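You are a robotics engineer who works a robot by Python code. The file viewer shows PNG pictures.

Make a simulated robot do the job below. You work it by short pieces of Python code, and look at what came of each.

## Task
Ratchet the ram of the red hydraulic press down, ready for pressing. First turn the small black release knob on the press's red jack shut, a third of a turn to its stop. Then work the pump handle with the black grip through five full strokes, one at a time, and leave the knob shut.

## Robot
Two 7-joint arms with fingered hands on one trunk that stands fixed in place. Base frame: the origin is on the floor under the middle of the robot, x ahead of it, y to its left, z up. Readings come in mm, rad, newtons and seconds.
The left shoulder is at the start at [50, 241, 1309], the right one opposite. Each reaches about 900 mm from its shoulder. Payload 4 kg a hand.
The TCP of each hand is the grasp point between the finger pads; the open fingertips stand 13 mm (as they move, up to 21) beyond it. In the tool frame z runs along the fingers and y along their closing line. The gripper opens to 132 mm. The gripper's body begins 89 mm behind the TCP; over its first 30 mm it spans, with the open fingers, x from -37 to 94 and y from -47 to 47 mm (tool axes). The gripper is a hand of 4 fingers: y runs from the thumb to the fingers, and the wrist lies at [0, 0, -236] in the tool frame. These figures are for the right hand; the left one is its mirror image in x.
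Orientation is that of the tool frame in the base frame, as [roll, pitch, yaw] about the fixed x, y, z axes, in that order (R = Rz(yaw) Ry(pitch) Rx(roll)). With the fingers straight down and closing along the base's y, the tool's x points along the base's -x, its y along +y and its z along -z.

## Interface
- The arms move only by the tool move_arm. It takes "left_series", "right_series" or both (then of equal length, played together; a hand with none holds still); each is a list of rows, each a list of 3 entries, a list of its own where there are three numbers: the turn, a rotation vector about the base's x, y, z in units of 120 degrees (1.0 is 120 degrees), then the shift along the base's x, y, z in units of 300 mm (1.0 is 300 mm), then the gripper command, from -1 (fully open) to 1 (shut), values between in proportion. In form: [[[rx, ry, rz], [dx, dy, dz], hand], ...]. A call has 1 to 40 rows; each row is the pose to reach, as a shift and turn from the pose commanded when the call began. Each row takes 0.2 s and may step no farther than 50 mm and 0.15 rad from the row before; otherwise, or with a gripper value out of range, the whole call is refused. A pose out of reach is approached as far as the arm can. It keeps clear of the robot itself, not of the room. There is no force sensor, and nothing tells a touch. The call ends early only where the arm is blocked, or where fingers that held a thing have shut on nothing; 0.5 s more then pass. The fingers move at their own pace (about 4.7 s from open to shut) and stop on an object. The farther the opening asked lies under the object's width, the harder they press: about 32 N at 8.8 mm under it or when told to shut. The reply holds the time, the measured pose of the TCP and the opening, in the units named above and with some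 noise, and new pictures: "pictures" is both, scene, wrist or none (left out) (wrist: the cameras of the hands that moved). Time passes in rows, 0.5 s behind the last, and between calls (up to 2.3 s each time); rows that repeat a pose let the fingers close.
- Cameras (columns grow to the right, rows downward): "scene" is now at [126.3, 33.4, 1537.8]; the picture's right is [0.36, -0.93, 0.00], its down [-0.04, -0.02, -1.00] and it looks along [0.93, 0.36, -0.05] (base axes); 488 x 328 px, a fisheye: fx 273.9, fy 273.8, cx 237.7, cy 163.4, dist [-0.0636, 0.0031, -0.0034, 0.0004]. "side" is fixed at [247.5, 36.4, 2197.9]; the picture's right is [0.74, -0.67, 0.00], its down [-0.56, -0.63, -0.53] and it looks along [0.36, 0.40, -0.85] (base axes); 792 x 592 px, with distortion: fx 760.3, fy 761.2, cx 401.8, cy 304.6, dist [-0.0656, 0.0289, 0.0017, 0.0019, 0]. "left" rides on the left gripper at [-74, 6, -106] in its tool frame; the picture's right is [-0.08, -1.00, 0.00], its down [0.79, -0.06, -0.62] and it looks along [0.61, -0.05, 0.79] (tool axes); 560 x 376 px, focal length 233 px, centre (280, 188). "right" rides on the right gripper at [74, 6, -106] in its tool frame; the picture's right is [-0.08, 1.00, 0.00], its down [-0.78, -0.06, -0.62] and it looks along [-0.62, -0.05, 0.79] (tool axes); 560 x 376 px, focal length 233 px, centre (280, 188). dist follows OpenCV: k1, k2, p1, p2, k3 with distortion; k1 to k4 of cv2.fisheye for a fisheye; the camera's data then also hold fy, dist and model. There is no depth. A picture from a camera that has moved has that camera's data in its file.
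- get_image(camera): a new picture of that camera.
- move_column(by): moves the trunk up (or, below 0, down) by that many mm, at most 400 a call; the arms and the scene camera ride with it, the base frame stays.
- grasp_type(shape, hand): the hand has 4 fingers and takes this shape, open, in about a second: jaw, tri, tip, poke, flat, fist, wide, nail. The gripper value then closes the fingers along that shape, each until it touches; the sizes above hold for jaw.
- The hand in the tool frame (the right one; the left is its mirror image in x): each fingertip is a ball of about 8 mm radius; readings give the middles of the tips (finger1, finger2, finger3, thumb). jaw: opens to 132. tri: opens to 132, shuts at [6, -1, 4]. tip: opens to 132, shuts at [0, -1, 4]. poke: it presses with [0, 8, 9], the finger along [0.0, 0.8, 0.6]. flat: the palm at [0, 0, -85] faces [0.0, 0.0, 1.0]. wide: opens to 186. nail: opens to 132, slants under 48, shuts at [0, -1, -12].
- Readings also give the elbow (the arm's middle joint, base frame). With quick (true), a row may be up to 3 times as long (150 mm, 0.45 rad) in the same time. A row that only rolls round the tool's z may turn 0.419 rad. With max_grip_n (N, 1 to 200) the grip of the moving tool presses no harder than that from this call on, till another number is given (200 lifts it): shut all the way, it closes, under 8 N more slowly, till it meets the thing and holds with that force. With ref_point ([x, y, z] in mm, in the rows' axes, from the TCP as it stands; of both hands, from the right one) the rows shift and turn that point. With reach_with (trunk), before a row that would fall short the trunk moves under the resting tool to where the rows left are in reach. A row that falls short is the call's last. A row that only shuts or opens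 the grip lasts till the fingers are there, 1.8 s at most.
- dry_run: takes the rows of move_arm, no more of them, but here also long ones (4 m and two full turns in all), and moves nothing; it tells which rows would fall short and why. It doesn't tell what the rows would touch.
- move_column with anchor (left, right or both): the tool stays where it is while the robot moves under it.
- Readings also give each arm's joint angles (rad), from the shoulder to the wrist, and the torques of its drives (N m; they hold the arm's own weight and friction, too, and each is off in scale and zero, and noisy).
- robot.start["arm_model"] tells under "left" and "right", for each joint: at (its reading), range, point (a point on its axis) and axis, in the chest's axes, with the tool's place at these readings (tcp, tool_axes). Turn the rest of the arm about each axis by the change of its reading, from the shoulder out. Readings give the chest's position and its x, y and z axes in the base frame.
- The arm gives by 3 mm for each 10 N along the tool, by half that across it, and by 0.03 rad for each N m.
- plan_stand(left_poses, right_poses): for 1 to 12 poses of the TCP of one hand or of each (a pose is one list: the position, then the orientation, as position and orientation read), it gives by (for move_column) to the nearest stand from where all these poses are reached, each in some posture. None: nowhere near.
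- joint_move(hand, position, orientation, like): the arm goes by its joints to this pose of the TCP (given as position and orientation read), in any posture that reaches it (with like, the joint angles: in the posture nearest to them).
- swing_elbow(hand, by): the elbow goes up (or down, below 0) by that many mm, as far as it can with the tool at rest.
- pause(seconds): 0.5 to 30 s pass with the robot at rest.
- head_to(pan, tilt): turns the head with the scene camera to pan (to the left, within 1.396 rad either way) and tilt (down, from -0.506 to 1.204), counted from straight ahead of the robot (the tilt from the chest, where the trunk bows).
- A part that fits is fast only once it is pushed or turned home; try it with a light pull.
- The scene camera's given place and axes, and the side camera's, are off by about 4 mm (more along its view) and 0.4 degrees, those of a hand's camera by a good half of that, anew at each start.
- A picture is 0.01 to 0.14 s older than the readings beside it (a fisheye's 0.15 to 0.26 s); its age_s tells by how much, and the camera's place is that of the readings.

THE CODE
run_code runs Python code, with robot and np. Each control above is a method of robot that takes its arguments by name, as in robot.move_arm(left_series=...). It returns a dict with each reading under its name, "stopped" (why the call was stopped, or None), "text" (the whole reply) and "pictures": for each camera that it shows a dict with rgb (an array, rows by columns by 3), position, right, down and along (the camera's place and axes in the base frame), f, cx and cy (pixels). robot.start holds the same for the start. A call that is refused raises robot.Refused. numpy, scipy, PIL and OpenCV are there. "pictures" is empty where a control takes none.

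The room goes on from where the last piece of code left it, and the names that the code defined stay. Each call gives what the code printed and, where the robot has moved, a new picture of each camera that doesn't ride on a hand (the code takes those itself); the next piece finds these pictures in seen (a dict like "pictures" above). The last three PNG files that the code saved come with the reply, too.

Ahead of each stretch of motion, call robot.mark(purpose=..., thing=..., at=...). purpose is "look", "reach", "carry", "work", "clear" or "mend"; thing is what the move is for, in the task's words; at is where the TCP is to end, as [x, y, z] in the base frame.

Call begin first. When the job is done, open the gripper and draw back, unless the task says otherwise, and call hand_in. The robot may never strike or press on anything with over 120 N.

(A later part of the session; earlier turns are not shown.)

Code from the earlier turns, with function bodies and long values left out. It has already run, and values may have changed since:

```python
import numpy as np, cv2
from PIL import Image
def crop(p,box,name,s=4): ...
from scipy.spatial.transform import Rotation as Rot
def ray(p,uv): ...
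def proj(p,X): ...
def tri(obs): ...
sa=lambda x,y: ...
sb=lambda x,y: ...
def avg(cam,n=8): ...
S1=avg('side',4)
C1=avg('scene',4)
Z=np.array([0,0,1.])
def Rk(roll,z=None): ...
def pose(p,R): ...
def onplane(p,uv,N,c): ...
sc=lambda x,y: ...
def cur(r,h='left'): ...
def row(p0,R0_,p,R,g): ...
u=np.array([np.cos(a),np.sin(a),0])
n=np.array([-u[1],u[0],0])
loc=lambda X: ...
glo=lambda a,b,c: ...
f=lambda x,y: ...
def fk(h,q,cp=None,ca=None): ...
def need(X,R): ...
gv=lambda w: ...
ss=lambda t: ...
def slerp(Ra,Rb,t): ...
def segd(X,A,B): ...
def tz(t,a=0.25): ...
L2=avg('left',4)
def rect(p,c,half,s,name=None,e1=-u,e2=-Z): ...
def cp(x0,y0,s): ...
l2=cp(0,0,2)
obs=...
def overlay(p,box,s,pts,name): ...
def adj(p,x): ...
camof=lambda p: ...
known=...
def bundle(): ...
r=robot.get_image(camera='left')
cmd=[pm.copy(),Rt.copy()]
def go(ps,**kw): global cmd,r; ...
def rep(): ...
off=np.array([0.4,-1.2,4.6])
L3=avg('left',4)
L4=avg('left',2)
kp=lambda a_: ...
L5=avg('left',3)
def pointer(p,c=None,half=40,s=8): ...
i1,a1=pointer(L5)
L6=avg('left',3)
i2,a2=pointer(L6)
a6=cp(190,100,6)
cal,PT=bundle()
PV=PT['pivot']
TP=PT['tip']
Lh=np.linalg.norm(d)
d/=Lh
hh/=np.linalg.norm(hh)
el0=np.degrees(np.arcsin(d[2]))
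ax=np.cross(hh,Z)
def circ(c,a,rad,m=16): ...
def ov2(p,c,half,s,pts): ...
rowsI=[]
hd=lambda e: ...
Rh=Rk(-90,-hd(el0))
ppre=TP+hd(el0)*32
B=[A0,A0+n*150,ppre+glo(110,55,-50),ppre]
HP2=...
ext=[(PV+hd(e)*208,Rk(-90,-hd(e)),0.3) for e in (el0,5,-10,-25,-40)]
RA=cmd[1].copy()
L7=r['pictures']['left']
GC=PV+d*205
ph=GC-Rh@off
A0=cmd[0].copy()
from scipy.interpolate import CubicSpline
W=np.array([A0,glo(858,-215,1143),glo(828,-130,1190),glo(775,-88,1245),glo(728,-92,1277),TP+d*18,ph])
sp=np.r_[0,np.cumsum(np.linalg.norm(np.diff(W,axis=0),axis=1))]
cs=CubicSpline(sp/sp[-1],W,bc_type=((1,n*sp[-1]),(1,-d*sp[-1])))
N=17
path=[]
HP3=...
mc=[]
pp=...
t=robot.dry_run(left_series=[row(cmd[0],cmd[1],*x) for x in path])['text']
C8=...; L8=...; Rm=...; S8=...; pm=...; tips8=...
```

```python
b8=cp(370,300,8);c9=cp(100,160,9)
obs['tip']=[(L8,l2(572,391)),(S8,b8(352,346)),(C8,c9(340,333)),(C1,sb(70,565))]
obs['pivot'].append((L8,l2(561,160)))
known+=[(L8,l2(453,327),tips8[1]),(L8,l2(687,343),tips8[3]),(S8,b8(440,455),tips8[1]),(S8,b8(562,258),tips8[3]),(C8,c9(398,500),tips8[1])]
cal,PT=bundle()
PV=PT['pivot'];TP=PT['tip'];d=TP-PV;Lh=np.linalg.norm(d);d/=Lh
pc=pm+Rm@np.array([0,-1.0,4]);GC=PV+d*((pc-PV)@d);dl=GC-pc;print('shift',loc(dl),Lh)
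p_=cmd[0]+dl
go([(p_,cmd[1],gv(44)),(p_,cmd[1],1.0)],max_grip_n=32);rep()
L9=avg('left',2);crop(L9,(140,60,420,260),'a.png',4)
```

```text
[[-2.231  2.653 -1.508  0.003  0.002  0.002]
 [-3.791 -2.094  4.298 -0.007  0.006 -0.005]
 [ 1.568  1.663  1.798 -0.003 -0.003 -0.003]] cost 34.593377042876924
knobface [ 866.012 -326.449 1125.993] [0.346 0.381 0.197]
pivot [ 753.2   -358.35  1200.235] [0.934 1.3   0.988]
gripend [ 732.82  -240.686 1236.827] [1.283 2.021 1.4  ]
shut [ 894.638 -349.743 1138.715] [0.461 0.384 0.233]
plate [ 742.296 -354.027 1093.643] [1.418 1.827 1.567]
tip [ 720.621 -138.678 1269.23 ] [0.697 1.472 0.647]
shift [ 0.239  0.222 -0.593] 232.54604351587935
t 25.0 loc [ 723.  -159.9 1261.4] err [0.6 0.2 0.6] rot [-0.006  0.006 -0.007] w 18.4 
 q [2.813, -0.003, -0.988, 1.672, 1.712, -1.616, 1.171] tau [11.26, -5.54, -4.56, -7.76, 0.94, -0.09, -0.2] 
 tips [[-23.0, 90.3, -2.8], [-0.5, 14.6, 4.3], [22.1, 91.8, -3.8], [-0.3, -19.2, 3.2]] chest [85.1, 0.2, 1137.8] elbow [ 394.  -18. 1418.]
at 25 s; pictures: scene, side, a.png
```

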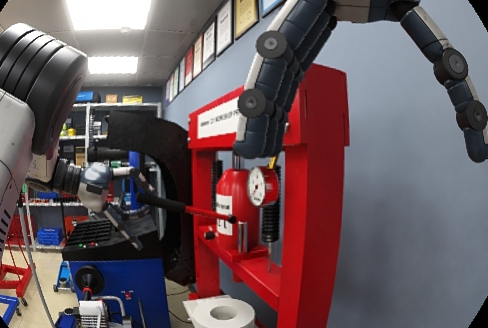

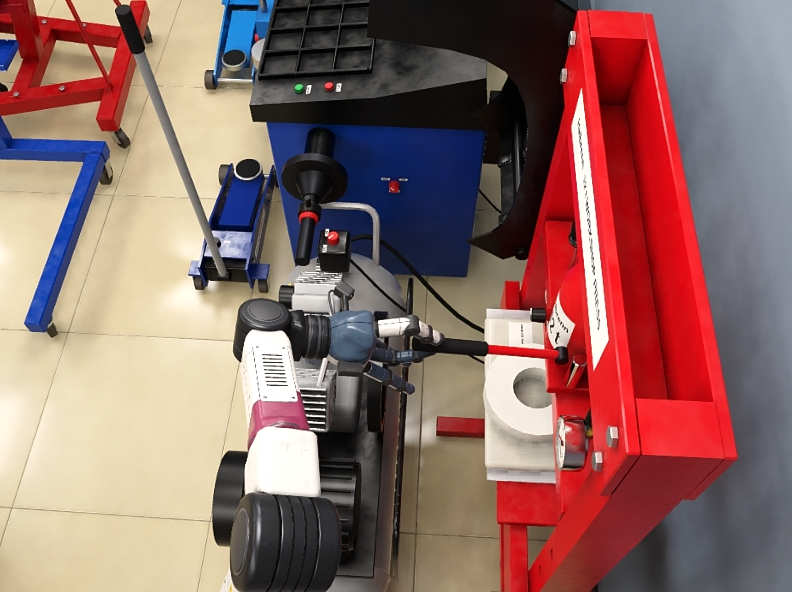

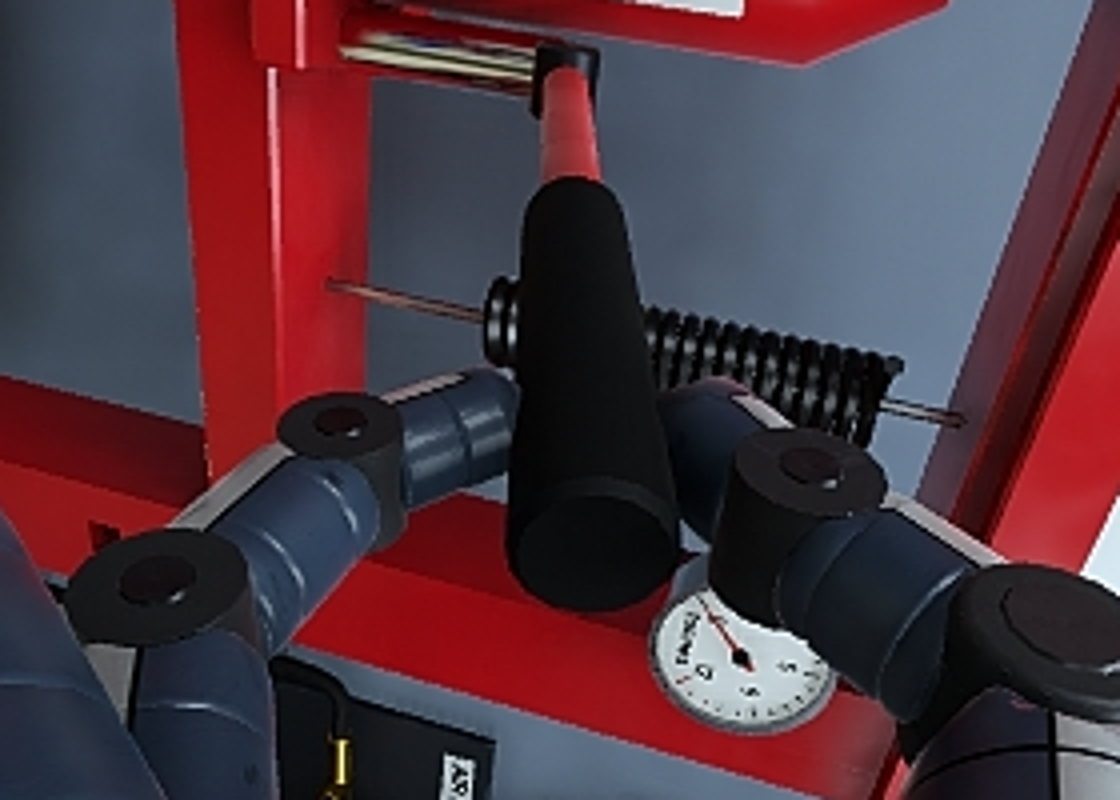

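```python
H0=(cmd[0].copy(),cmd[1].copy())
def hp(phi):
    Q=Rot.from_rotvec(-u*np.radians(phi)).as_matrix();return PV+Q@(H0[0]-PV),Q@H0[1]
def hang():
    p_,R_=cur(r);t=np.array(r['left_fingertips']);c=loc(p_+R_@((t[1]+t[3])/2)-PV);return np.degrees(np.arctan2(c[2],c[1]))
e0=hang();phi=0;log=[]
def stroke(to,N,**kw):
    global phi
    go([hp(phi+(to-phi)*(tz((i+1)/N,0.25) if N>2 else (i+1)/N))+(1.0,) for i in range(N)],**kw);phi=to
    a_=e0-hang();print('cmd',phi,'handle %.1f lag %.1f'%(a_,phi-a_));rep();log.append((phi,a_,r));return phi-a_
robot.mark(purpose='work',thing='pump handle with the black grip',at=list(map(float,hp(32)[0])))
lag=stroke(4,2,pictures='wrist')
if lag<2 and not r['stopped']: lag=stroke(19,5,pictures='wrist')
crop(r['pictures']['left'],(0,0,560,376),'a.png',2)
```

```text
cmd 4 handle 3.7 lag 0.3
t 25.9 loc [ 723.1 -156.9 1248.4] err [ 0.6 -0.5  1.6] rot [ 0.001  0.003 -0.003] w 18.6 
 q [2.801, 0.023, -0.969, 1.724, 1.766, -1.637, 1.101] tau [9.95, -4.25, -3.72, -6.34, 0.39, 0.2, -0.17] 
 tips [[-22.2, 78.5, 3.9], [-0.5, 14.6, 4.3], [22.5, 90.1, -2.0], [-0.3, -19.2, 3.2]] chest [84.0, -0.3, 1139.0] elbow [ 404.  -17. 1417.]
cmd 19 handle 17.6 lag 1.4
t 27.3 loc [ 723.5 -150.6 1197.7] err [1.  0.6 4.7] rot [ 0.    -0.003 -0.006] w 18.6 
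 q [2.724, 0.192, -0.824, 1.836, 1.92, -1.737, 0.836] tau [8.54, -5.52, -2.82, -5.18, 0.43, 0.58, -0.2] 
 tips [[-22.2, 78.5, 3.9], [-0.3, 13.1, 3.7], [22.5, 90.1, -2.0], [-0.3, -19.2, 3.2]] chest [83.4, -1.9, 1139.5] elbow [ 454.   13. 1392.]
at 27 s; pictures: scene, side, a.png
```

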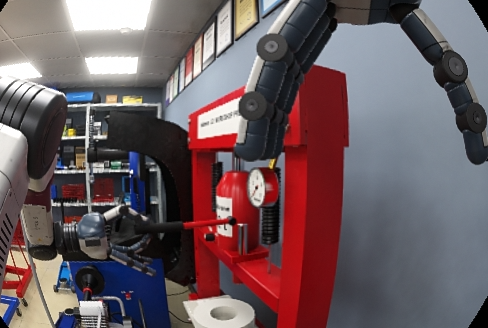

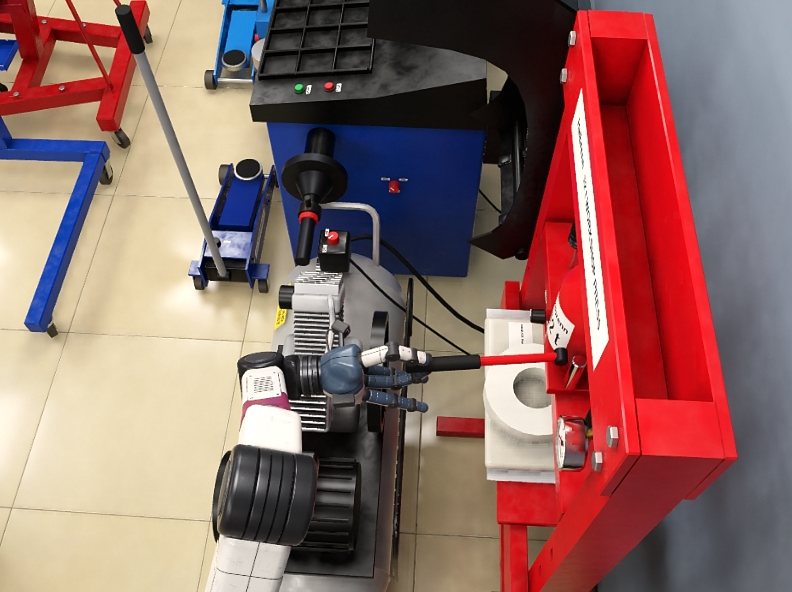

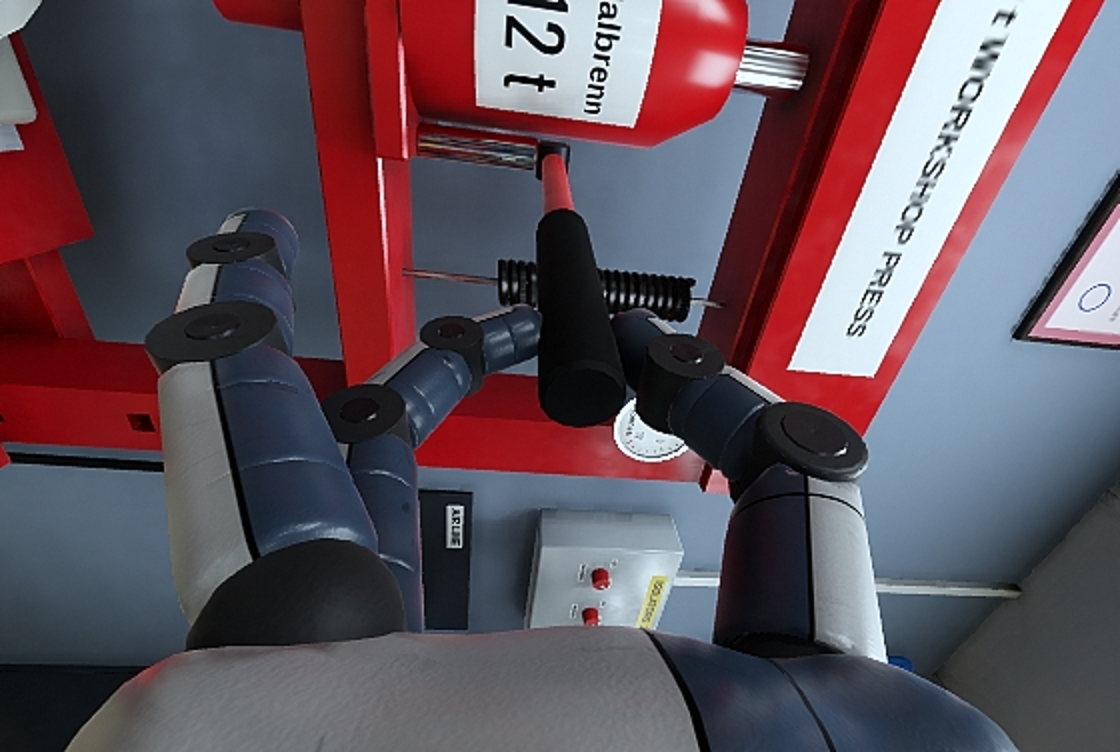

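```python
for to in (26,31,35,39,43):
    prev=lag;lag=stroke(to,2,pictures='wrist')
    if lag-prev>1.3 or lag>3.5 or r['stopped']: break
crop(r['pictures']['left'],(0,0,560,376),'a.png',2)
```

```text
cmd 26 handle 25.4 lag 0.6
t 28.2 loc [ 721.9 -152.8 1169.2] err [-0.5  0.9  1.4] rot [-0.006 -0.002 -0.007] w 18.6 
 q [2.662, 0.279, -0.737, 1.85, 1.977, -1.806, 0.73] tau [9.2, -6.2, -1.76, -4.04, -0.08, 0.49, -0.2] 
 tips [[-22.2, 78.5, 3.9], [-0.3, 13.1, 3.7], [22.5, 90.1, -2.0], [0.0, -20.0, 3.9]] chest [84.8, -0.4, 1138.1] elbow [ 487.   22. 1372.]
cmd 31 handle 29.5 lag 1.5
t 29.1 loc [ 722.  -155.1 1153.7] err [-0.4  2.1  3.6] rot [-0.004 -0.004 -0.007] w 18.4 
 q [2.628, 0.382, -0.63, 1.838, 1.969, -1.803, 0.637] tau [7.86, -6.96, -0.66, -3.19, -0.33, 0.67, -0.19] 
 tips [[-22.2, 78.5, 3.9], [0.2, 11.8, 4.2], [22.5, 90.1, -2.0], [0.0, -20.0, 3.9]] chest [83.3, -0.7, 1140.0] elbow [ 506.   44. 1352.]
cmd 35 handle 33.5 lag 1.5
t 30.0 loc [ 723.8 -158.  1139.4] err [1.3 3.2 3.2] rot [-0.007 -0.009 -0.   ] w 18.4 
 q [2.606, 0.473, -0.534, 1.826, 1.951, -1.789, 0.56] tau [8.29, -8.47, 0.84, -3.63, -0.3, 0.84, -0.24] 
 tips [[-22.2, 78.5, 3.9], [0.2, 11.8, 4.2], [22.5, 90.1, -2.0], [0.0, -20.0, 3.9]] chest [83.3, -0.8, 1139.6] elbow [ 519.   64. 1337.]
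cmd 39 handle 37.0 lag 2.0
t 30.8 loc [ 722.2 -161.7 1126.1] err [-0.2  4.5  3.5] rot [-0.006 -0.002 -0.003] w 18.6 
 q [2.571, 0.565, -0.429, 1.799, 1.922, -1.775, 0.503] tau [7.57, -9.19, 2.16, -3.12, -0.14, 1.33, -0.26] 
 tips [[-22.2, 78.5, 3.9], [0.3, 11.0, 3.9], [22.5, 90.1, -2.0], [-0.4, -21.1, 3.1]] chest [82.0, 0.8, 1137.9] elbow [ 537.   81. 1314.]
cmd 43 handle 37.5 lag 5.5
t 31.7 loc [ 722.3 -167.  1117.7] err [-0.1  5.1  8.3] rot [-0.027 -0.016 -0.001] w 20.7 
 q [2.501, 0.661, -0.298, 1.758, 1.894, -1.772, 0.438] tau [-0.73, -10.84, -0.63, 3.1, -2.37, 4.49, -0.16] 
 tips [[-22.2, 78.5, 3.9], [-0.2, 3.0, 0.9], [22.5, 90.1, -2.0], [0.6, -29.0, 3.9]] chest [80.5, -0.6, 1140.1] elbow [ 549.  100. 1291.]
at 32 s; pictures: scene, side, a.png
```

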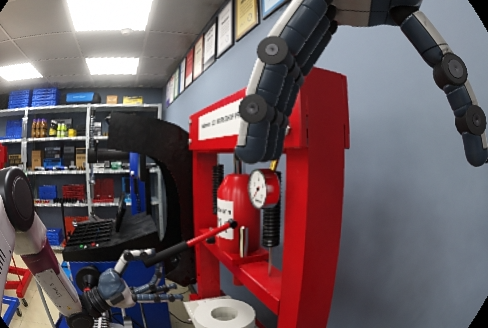

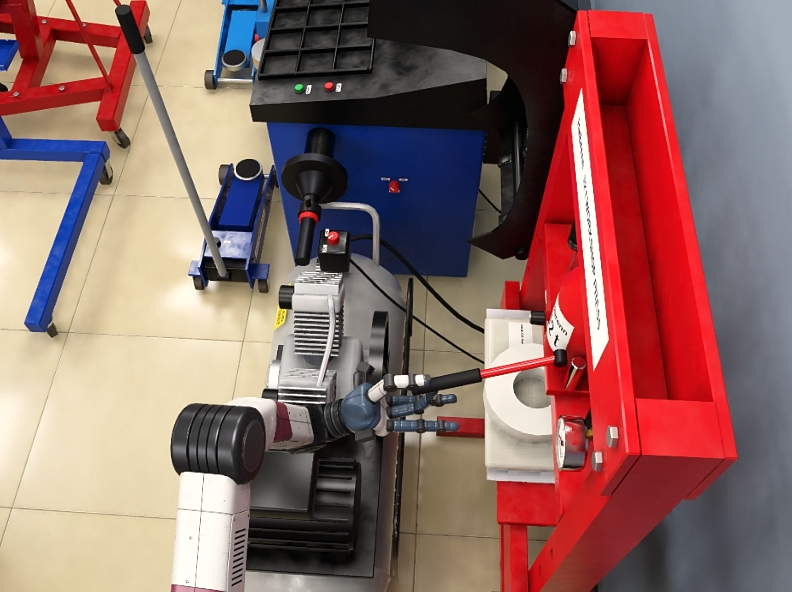

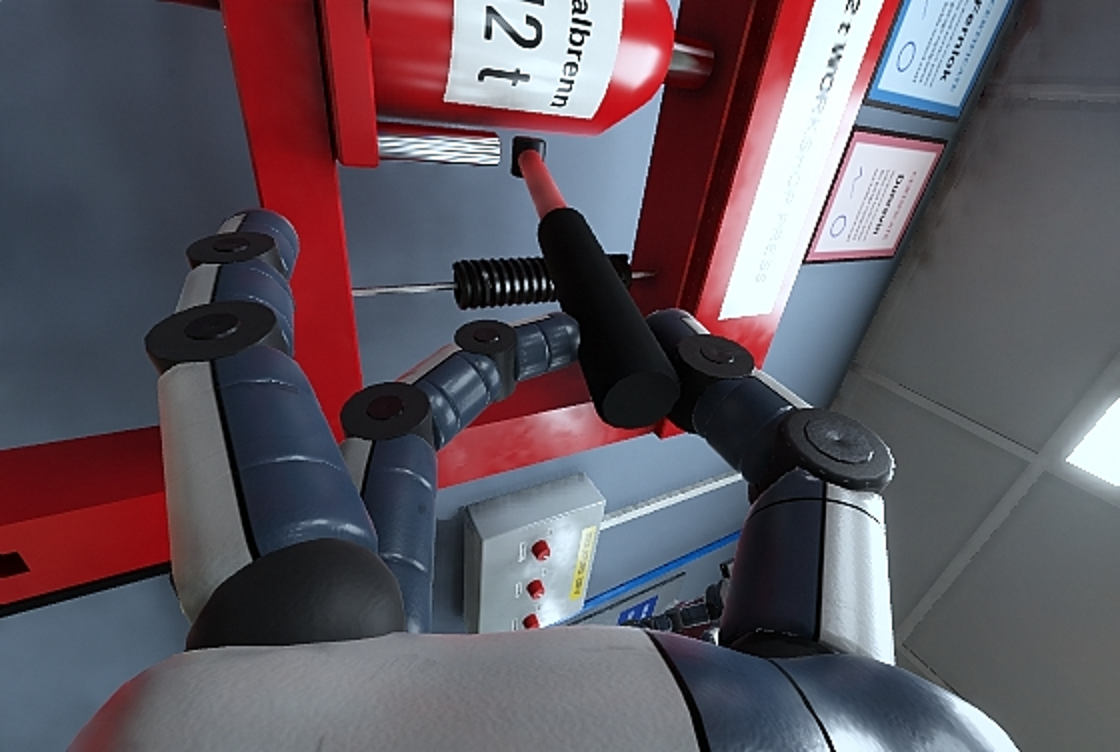

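```python
def drop(S,ref=None):
    ref=S8 if ref is None else ref
    A=adj(ref,cal[1]);Bc=adj(S,cal[1])
    # patch on the jack's label, matched under a vertical shift
    uv=np.array([(x,y) for x in np.arange(550,574,0.7) for y in np.arange(304,334,0.7)])
    global _X
    if '_X' not in globals(): _X=np.array([onplane(A,q,Z,1200) for q in uv])
    from scipy.ndimage import map_coordinates,gaussian_filter
    g=lambda p:gaussian_filter(p['rgb'][...,1].astype(float),0.8)
    a_=map_coordinates(g(ref),uv.T[::-1],order=1);G=g(S);ds=np.arange(-4,60,0.25)
    sc_=[np.corrcoef(a_,map_coordinates(G,proj(Bc,_X-Z*q).T[::-1],order=1))[0,1] for q in ds]
    return ds[int(np.argmax(sc_))],round(max(sc_),3)
S9=avg('side',3);C9=avg('scene',3);print('drop',drop(S9))
ims=[rect(adj(p,cal[0]),PV,30,4) for p in [L9]+[x[2]['pictures']['left'] for x in log]]
ims2=[rect(adj(p,cal[0]),PT['plate']+u*15,30,4) for p in [L9]+[x[2]['pictures']['left'] for x in log]]
for im in ims+ims2: im[120,::3]=(0,255,0)
Image.fromarray(np.vstack([np.hstack(ims[:4]),np.hstack(ims2[:4]),np.hstack(ims[4:]),np.hstack(ims2[4:])])).save('a.png')
Image.fromarray(np.hstack([S8['rgb'][280:400,500:600],S9['rgb'][280:400,500:600]])).resize((1200,720),Image.BICUBIC).save('b.png')
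```

```text
drop (np.float64(8.75), np.float64(0.998))
at 32 s; pictures: a.png, b.png
```

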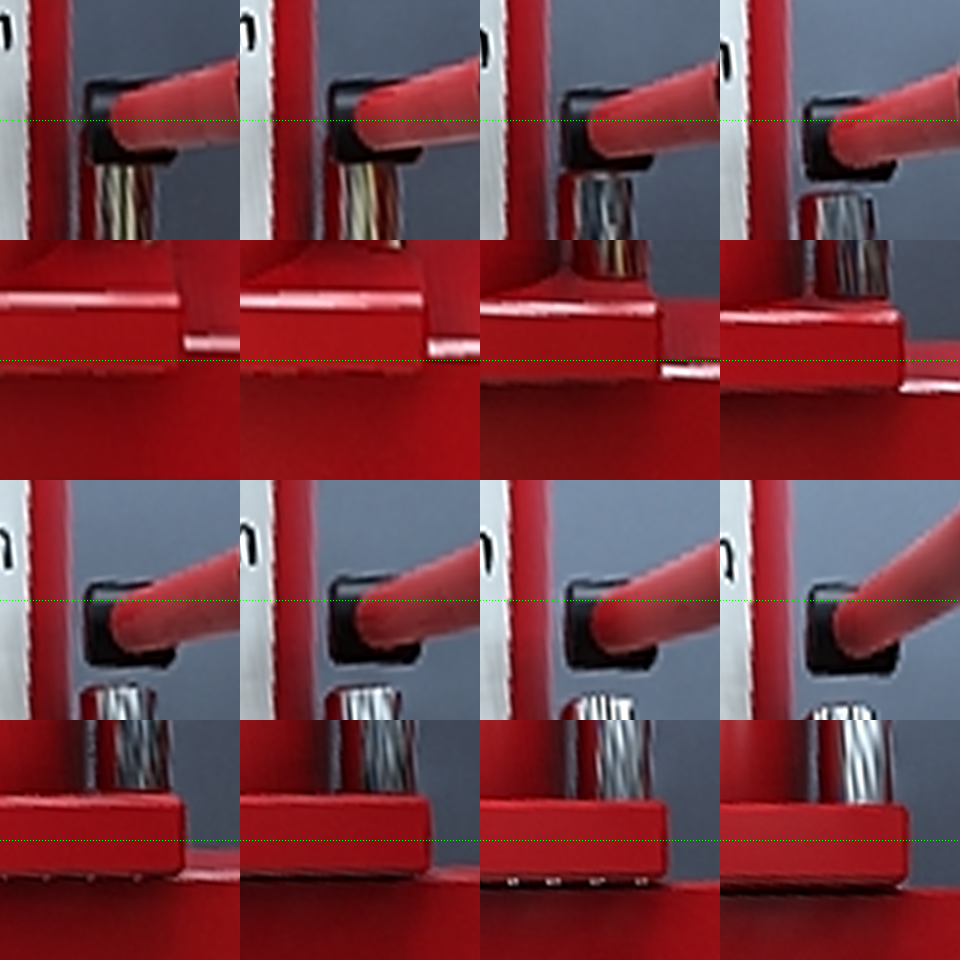

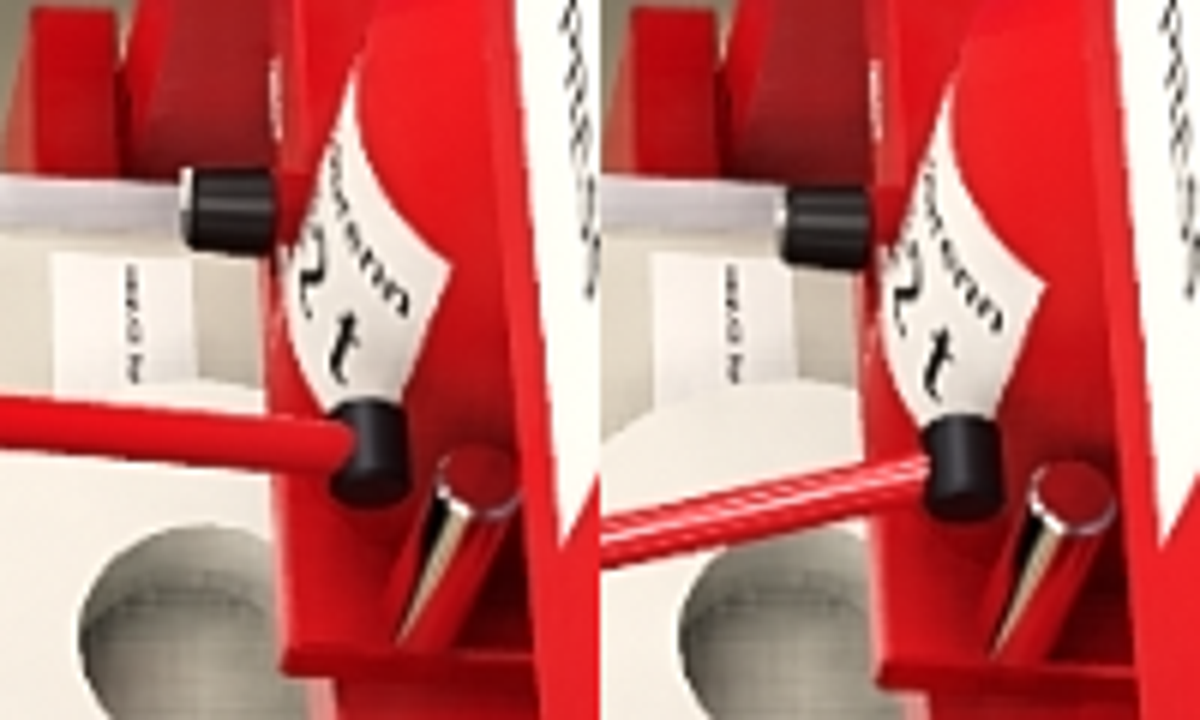

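```python
D=8.4;phi=43-2.2
def hp(ph_,D_):
    Q=Rot.from_rotvec(-u*np.radians(ph_)).as_matrix();return PV-Z*D_+Q@(H0[0]-PV),Q@H0[1]
def hang():
    p_,R_=cur(r);t=np.array(r['left_fingertips']);c=loc(p_+R_@((t[1]+t[3])/2)-PV+Z*D);return np.degrees(np.arctan2(c[2],c[1]))
def stroke(to,N,dD=0,**kw):
    global phi,D
    s_=[tz((i+1)/N,0.25) if N>2 else (i+1)/N for i in range(N)]
    robot.mark(purpose='work',thing='pump handle with the black grip',at=list(map(float,hp(to,D+dD)[0])))
    go([hp(phi+(to-phi)*s,D+dD*s)+(1.0,) for s in s_],**kw);phi=to;D+=dD
    a_=e0-hang();print('cmd',phi,'handle %.1f lag %.1f'%(a_,phi-a_));rep();log.append((phi,a_,r));return a_
stroke(-2,9,pictures='wrist')
print('drop',drop(avg('side',1)))
crop(r['pictures']['left'],(0,0,560,376),'a.png',2)
```

```text
cmd -2 handle -0.4 lag -1.6
t 33.9 loc [ 724.2 -160.5 1254.5] err [ 1.8  1.8 -4.8] rot [ 0.     0.008 -0.008] w 18.0 
 q [2.798, -0.024, -1.011, 1.669, 1.698, -1.62, 1.18] tau [16.46, -7.78, -5.17, -13.78, 3.82, -0.44, -0.35] 
 tips [[-22.2, 78.5, 3.9], [0.4, 13.6, 6.3], [23.3, 77.9, 2.9], [-0.5, -17.8, 2.1]] chest [84.4, -0.0, 1139.3] elbow [ 392.  -26. 1417.]
drop (np.float64(7.5), np.float64(0.999))
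at 34 s; pictures: scene, side, a.png
```

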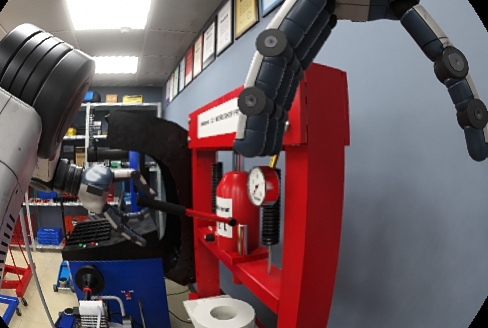

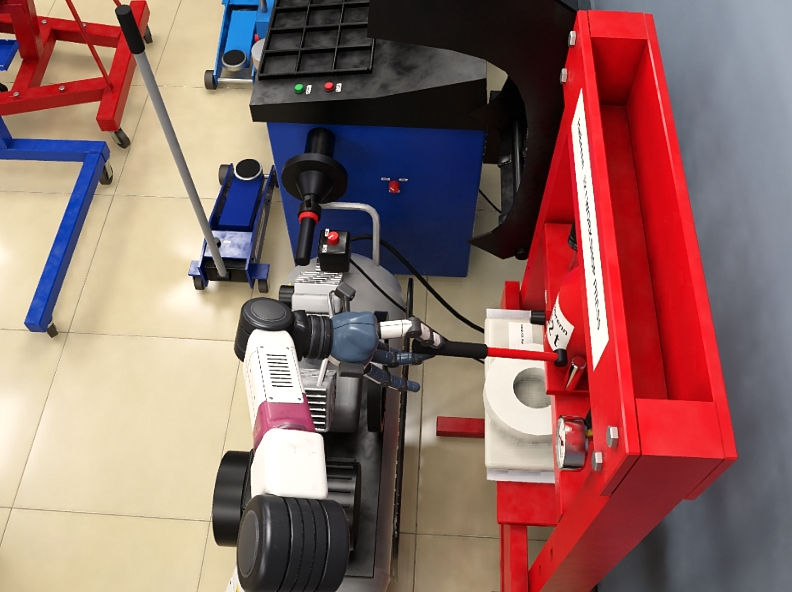

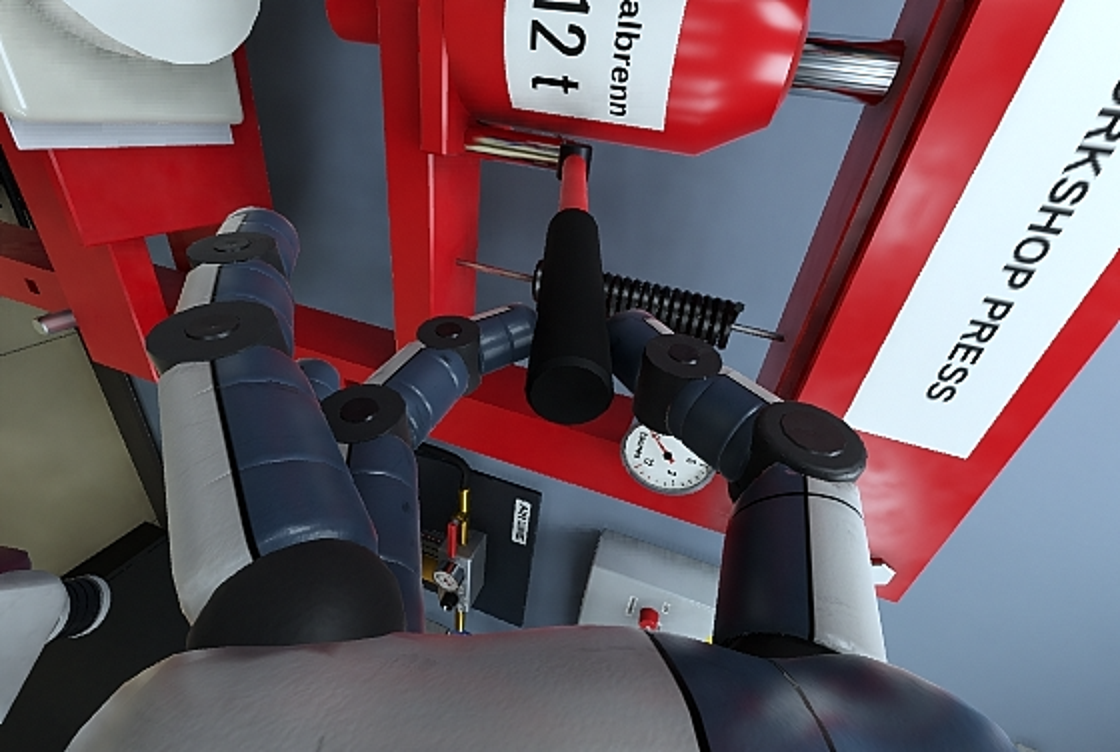

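```python
D=8.0
for k in (2,3):
    a_=stroke(38,9,dD=8.0);dr=drop(avg('side',1));print('stroke',k,'down drop',dr)
    if a_<34 or r['stopped'] or r['left_grip_width']<15: break
    a_=stroke(-1,8);dr=drop(avg('side',1));print('stroke',k,'up drop',dr)
    if a_>1 or r['stopped'] or abs(dr[0]-D)>2: break
crop(avg('left',1),(0,0,560,376),'a.png',2)
```

```text
cmd 38 handle 34.9 lag 3.1
t 36.2 loc [ 721.3 -163.  1114.6] err [-1.1  1.8  4.7] rot [-0.019 -0.012 -0.005] w 17.8 
 q [2.538, 0.576, -0.414, 1.789, 1.915, -1.782, 0.476] tau [5.73, -8.2, -0.43, -1.04, -0.55, 2.07, -0.15] 
 tips [[-22.2, 78.5, 3.9], [0.2, 7.8, 3.1], [23.3, 77.9, 2.9], [0.4, -25.5, 3.9]] chest [82.4, -0.3, 1138.7] elbow [ 541.   80. 1307.]
stroke 2 down drop (np.float64(16.0), np.float64(0.997))
cmd -1 handle -0.4 lag -0.6
t 38.2 loc [ 721.5 -160.  1245.3] err [-1.   1.2 -3. ] rot [-0.007  0.006 -0.006] w 17.4 
 q [2.784, -0.014, -0.998, 1.7, 1.726, -1.627, 1.134] tau [14.37, -7.64, -4.14, -10.46, 2.3, -0.26, -0.34] 
 tips [[-22.2, 78.5, 3.9], [0.4, 12.0, 4.1], [23.3, 77.9, 2.9], [0.2, -19.5, 3.3]] chest [83.5, 0.6, 1138.9] elbow [ 399.  -27. 1414.]
stroke 2 up drop (np.float64(15.5), np.float64(0.997))
cmd 38 handle 34.7 lag 3.3
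t 40.5 loc [ 721.1 -163.1 1106.5] err [-1.3  1.8  4.6] rot [-0.02  -0.011 -0.011] w 18.7 
 q [2.527, 0.609, -0.387, 1.78, 1.887, -1.763, 0.459] tau [5.32, -7.91, -1.15, -1.29, -0.25, 1.83, -0.12] 
 tips [[-22.2, 78.5, 3.9], [0.3, 5.9, 2.5], [23.3, 77.9, 2.9], [0.1, -25.5, 3.5]] chest [82.9, -0.1, 1138.9] elbow [ 546.   88. 1300.]
stroke 3 down drop (np.float64(24.0), np.float64(0.993))
cmd -1 handle -0.3 lag -0.7
t 42.5 loc [ 721.6 -160.2 1236.3] err [-0.8  1.  -4. ] rot [-0.009  0.001 -0.007] w 18.8 
 q [2.803, 0.003, -0.967, 1.714, 1.709, -1.597, 1.107] tau [13.94, -6.52, -4.62, -11.85, 3.06, 0.32, -0.25] 
 tips [[-22.2, 78.5, 3.9], [0.3, 11.2, 2.9], [23.3, 77.9, 2.9], [0.0, -19.6, 3.5]] chest [84.0, -1.6, 1136.9] elbow [ 402.  -20. 1414.]
stroke 3 up drop (np.float64(23.25), np.float64(0.995))
at 42 s; pictures: scene, side, a.png
```

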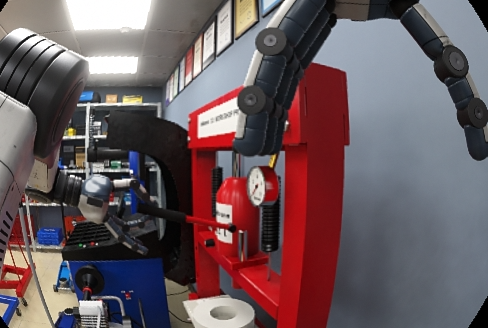

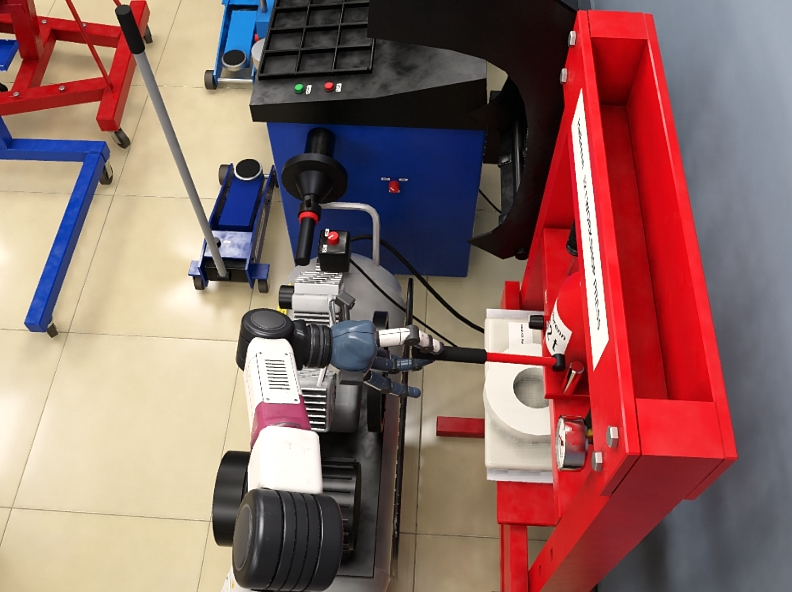

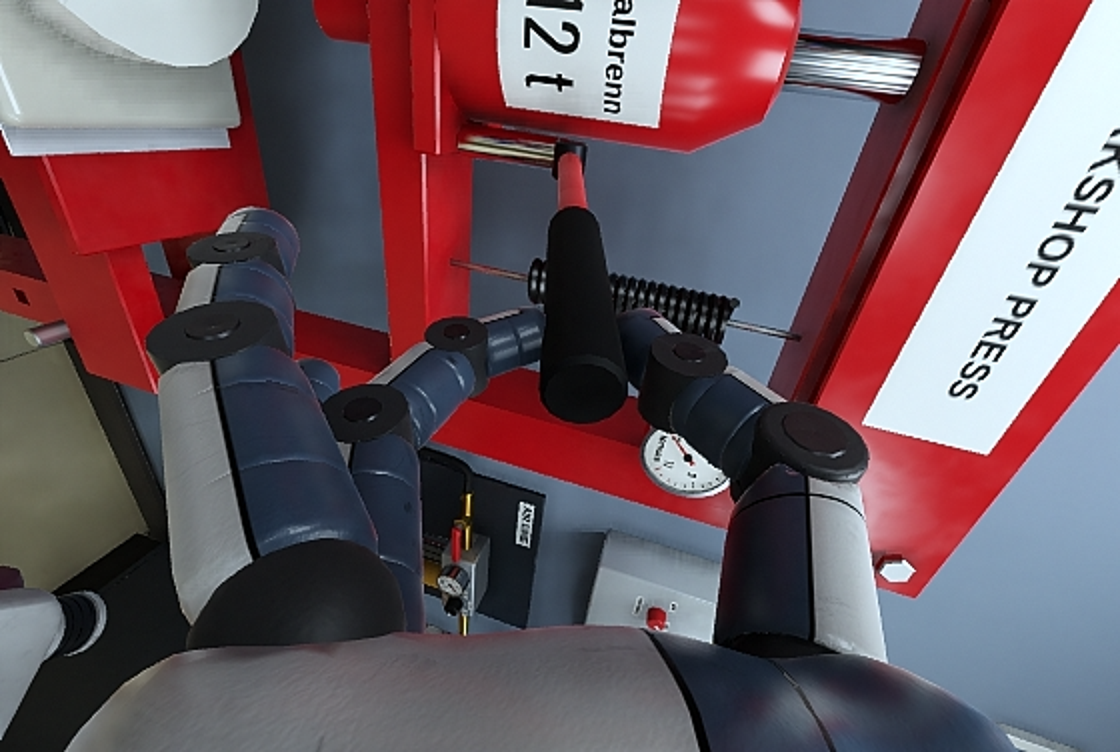

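```python
for k in (4,5):
    a_=stroke(38.5,9,dD=8.0);dr=drop(avg('side',1));print('stroke',k,'down drop',dr)
    if a_<34 or r['stopped'] or r['left_grip_width']<15: break
    a_=stroke(-0.7 if k==4 else 0.2,8);dr=drop(avg('side',1));print('stroke',k,'up drop',dr)
    if a_>1 or r['stopped'] or abs(dr[0]-D)>2.5: break
crop(avg('left',1),(0,0,560,376),'a.png',2)
```

```text
cmd 38.5 handle 34.7 lag 3.8
t 44.8 loc [ 720.9 -164.4 1098.1] err [-1.5  1.1  5.9] rot [-0.019 -0.012 -0.006] w 19.5 
 q [2.484, 0.623, -0.356, 1.761, 1.887, -1.765, 0.44] tau [6.4, -6.67, -1.08, -2.04, -0.1, 1.82, -0.11] 
 tips [[-22.2, 78.5, 3.9], [-0.3, 5.0, 1.1], [23.3, 77.9, 2.9], [-0.7, -25.9, 3.5]] chest [79.9, -0.1, 1141.5] elbow [ 546.   88. 1292.]
stroke 4 down drop (np.float64(31.75), np.float64(0.99))
cmd -0.7 handle -0.2 lag -0.5
t 46.8 loc [ 720.  -158.9 1227.1] err [-2.4  2.  -4.1] rot [-0.005  0.003 -0.003] w 18.7 
 q [2.794, 0.005, -0.962, 1.733, 1.716, -1.595, 1.084] tau [15.01, -6.9, -4.93, -10.99, 2.61, -0.18, -0.18] 
 tips [[-22.2, 78.5, 3.9], [0.2, 9.8, 2.6], [23.3, 77.9, 2.9], [-0.1, -21.0, 3.7]] chest [83.4, -0.1, 1137.6] elbow [ 404.  -20. 1416.]
stroke 4 up drop (np.float64(31.25), np.float64(0.99))
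cmd 38.5 handle 34.1 lag 4.4
t 49.0 loc [ 720.1 -163.4 1091.7] err [-2.4  2.1  7.5] rot [-0.018 -0.01  -0.008] w 18.2 
 q [2.485, 0.653, -0.337, 1.763, 1.859, -1.744, 0.424] tau [5.54, -6.92, -0.5, -1.77, -0.06, 1.99, -0.04] 
 tips [[-22.2, 78.5, 3.9], [-0.4, 4.7, 1.0], [23.3, 77.9, 2.9], [0.0, -26.4, 4.9]] chest [82.9, -0.3, 1139.9] elbow [ 554.   95. 1285.]
stroke 5 down drop (np.float64(39.75), np.float64(0.987))
cmd 0.2 handle -0.9 lag 1.1
t 51.1 loc [ 720.5 -159.9 1220.4] err [-2.   0.   0.3] rot [-0.006  0.005 -0.011] w 19.4 
 q [2.803, 0.037, -0.929, 1.745, 1.707, -1.576, 1.049] tau [14.28, -4.58, -7.61, -10.71, 3.0, 0.7, -0.18] 
 tips [[-22.2, 78.5, 3.9], [-0.5, 8.9, 1.8], [23.3, 77.9, 2.9], [0.0, -21.8, 4.0]] chest [84.3, -0.4, 1136.5] elbow [ 406.  -13. 1416.]
stroke 5 up drop (np.float64(39.25), np.float64(0.986))
at 51 s; pictures: scene, side, a.png
```

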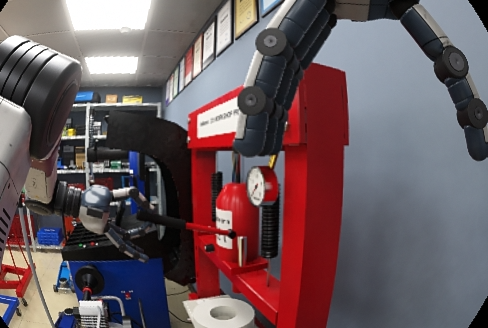

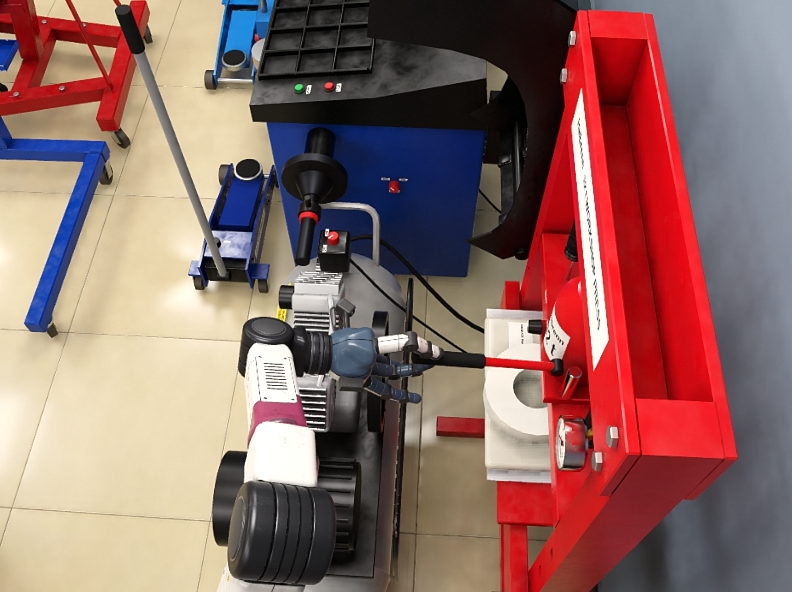

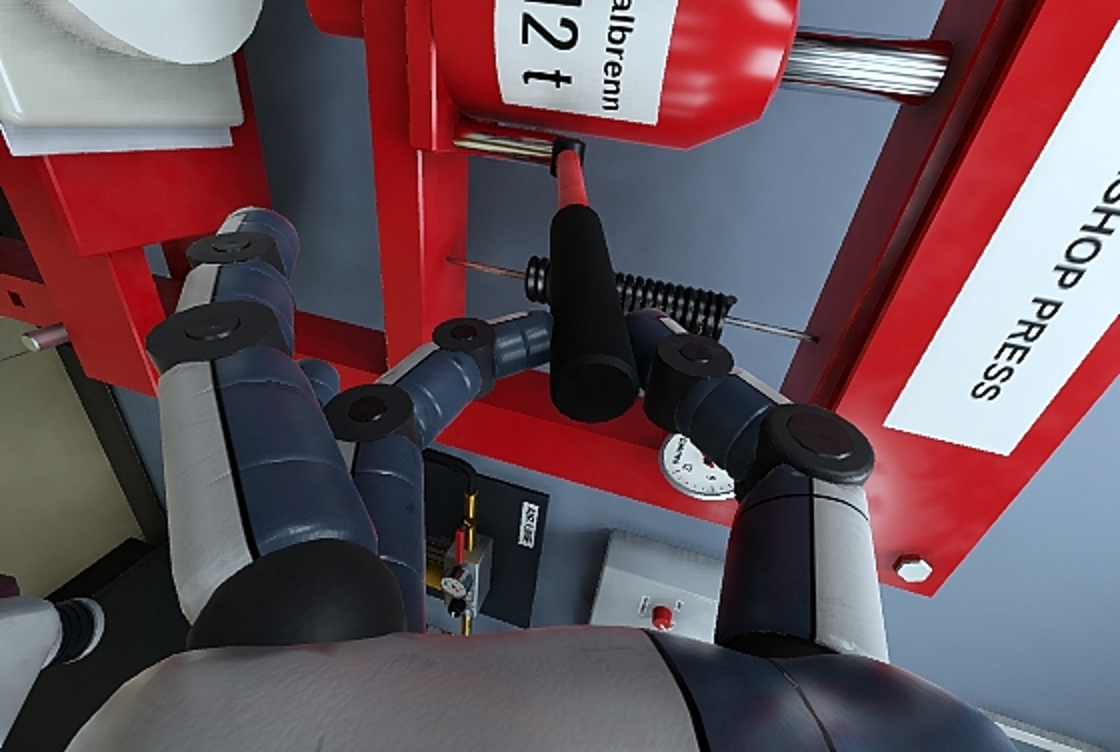

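```python
A0=cmd[0].copy();RA=cmd[1].copy();back=-RA[:,2]
B=[A0,A0+back*70,A0+glo(40,110,15)]
N=8;ps=[(A0,RA,gv(44))]
for i in range(1,N+1):
    s=tz(i/N);ps.append(((1-s)**2*B[0]+2*s*(1-s)*B[1]+s*s*B[2],RA,gv(44+6*i) if i<N else -1))
t=robot.dry_run(left_series=[row(cmd[0],cmd[1],*x) for x in ps])['text'];print(t)
if 'every row' in t:
    robot.mark(purpose='clear',thing='pump handle with the black grip',at=list(map(float,B[2])))
    go(ps);rep()
    Lz=avg('left',4);Sz=avg('side',3);print('drop',drop(Sz))
    im,ang=pointer(Lz,PT['knobface']-Z*40,50,8);print(ang);Image.fromarray(im).save('b.png');crop(Lz,(0,0,560,376),'a.png',2)
```

```text
every row is in reach
left fingertips at the last pose, as now bent (base frame): [[574.0, 533.0, 1158.0], [575.0, 503.0, 1226.0], [546.0, 496.0, 1159.0], [584.0, 497.0, 1255.0]]
t 54.2 loc [ 762.4  -48.3 1233.2] err [-0.1  1.6 -1.9] rot [-0.004  0.002 -0.006] w 121.4 
 q [2.827, 0.272, -1.065, 1.532, 1.55, -1.688, 1.084] tau [10.28, -11.86, -1.47, -7.51, 0.95, -0.23, -0.24] 
 tips [[-22.9, 102.1, -11.8], [0.3, 73.1, 5.3], [22.4, 102.9, -12.0], [-0.2, -72.0, 4.3]] chest [82.7, -0.8, 1139.5] elbow [ 448.   60. 1409.]
drop (np.float64(39.25), np.float64(0.986))
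-58.79605082064621
at 54 s; pictures: scene, side, b.png, a.png
```

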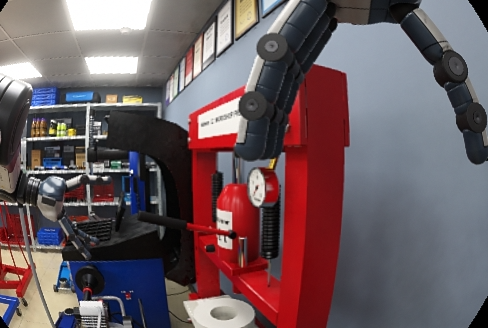

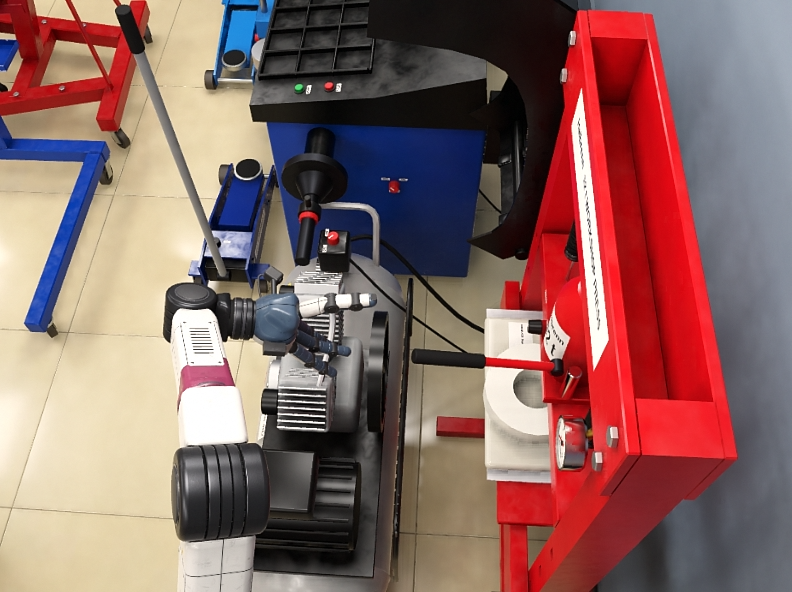

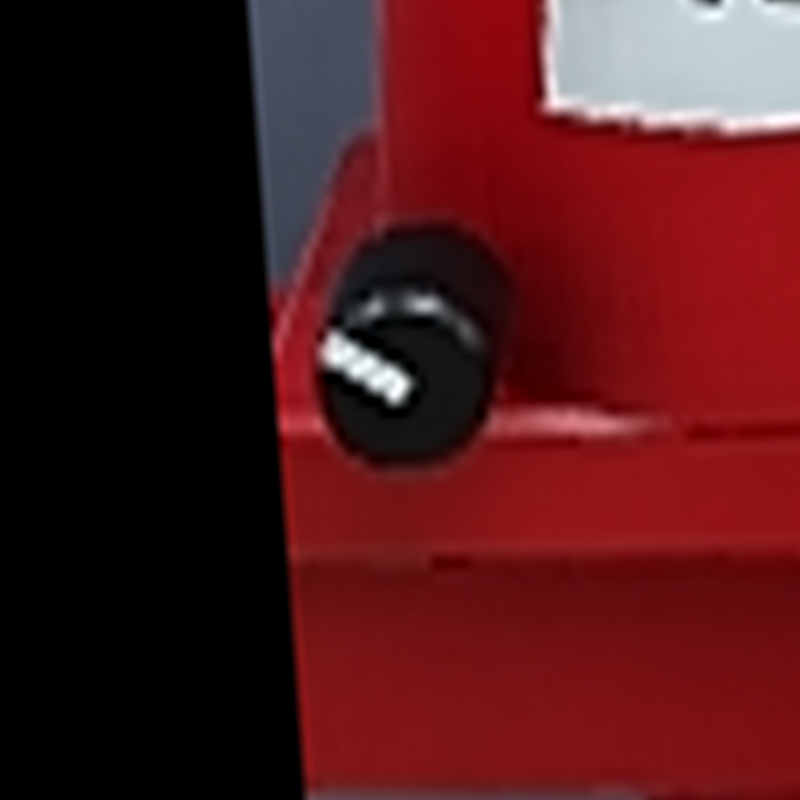

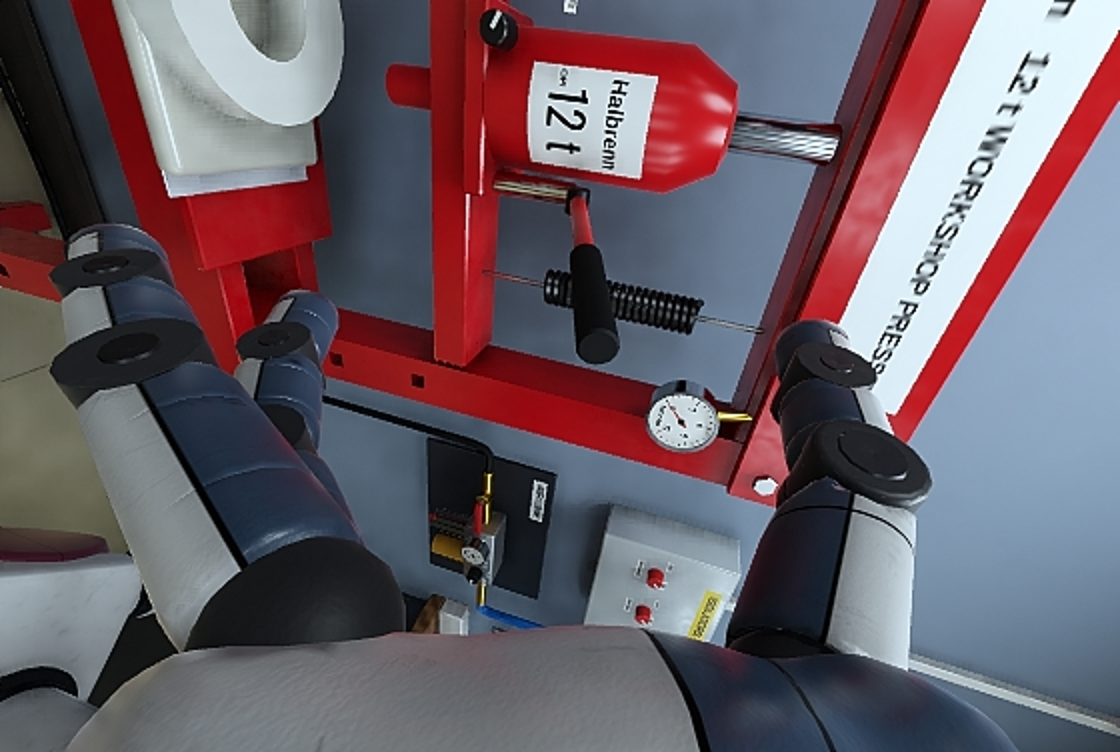

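Request:
hand_in()

```text
Handed in.
```

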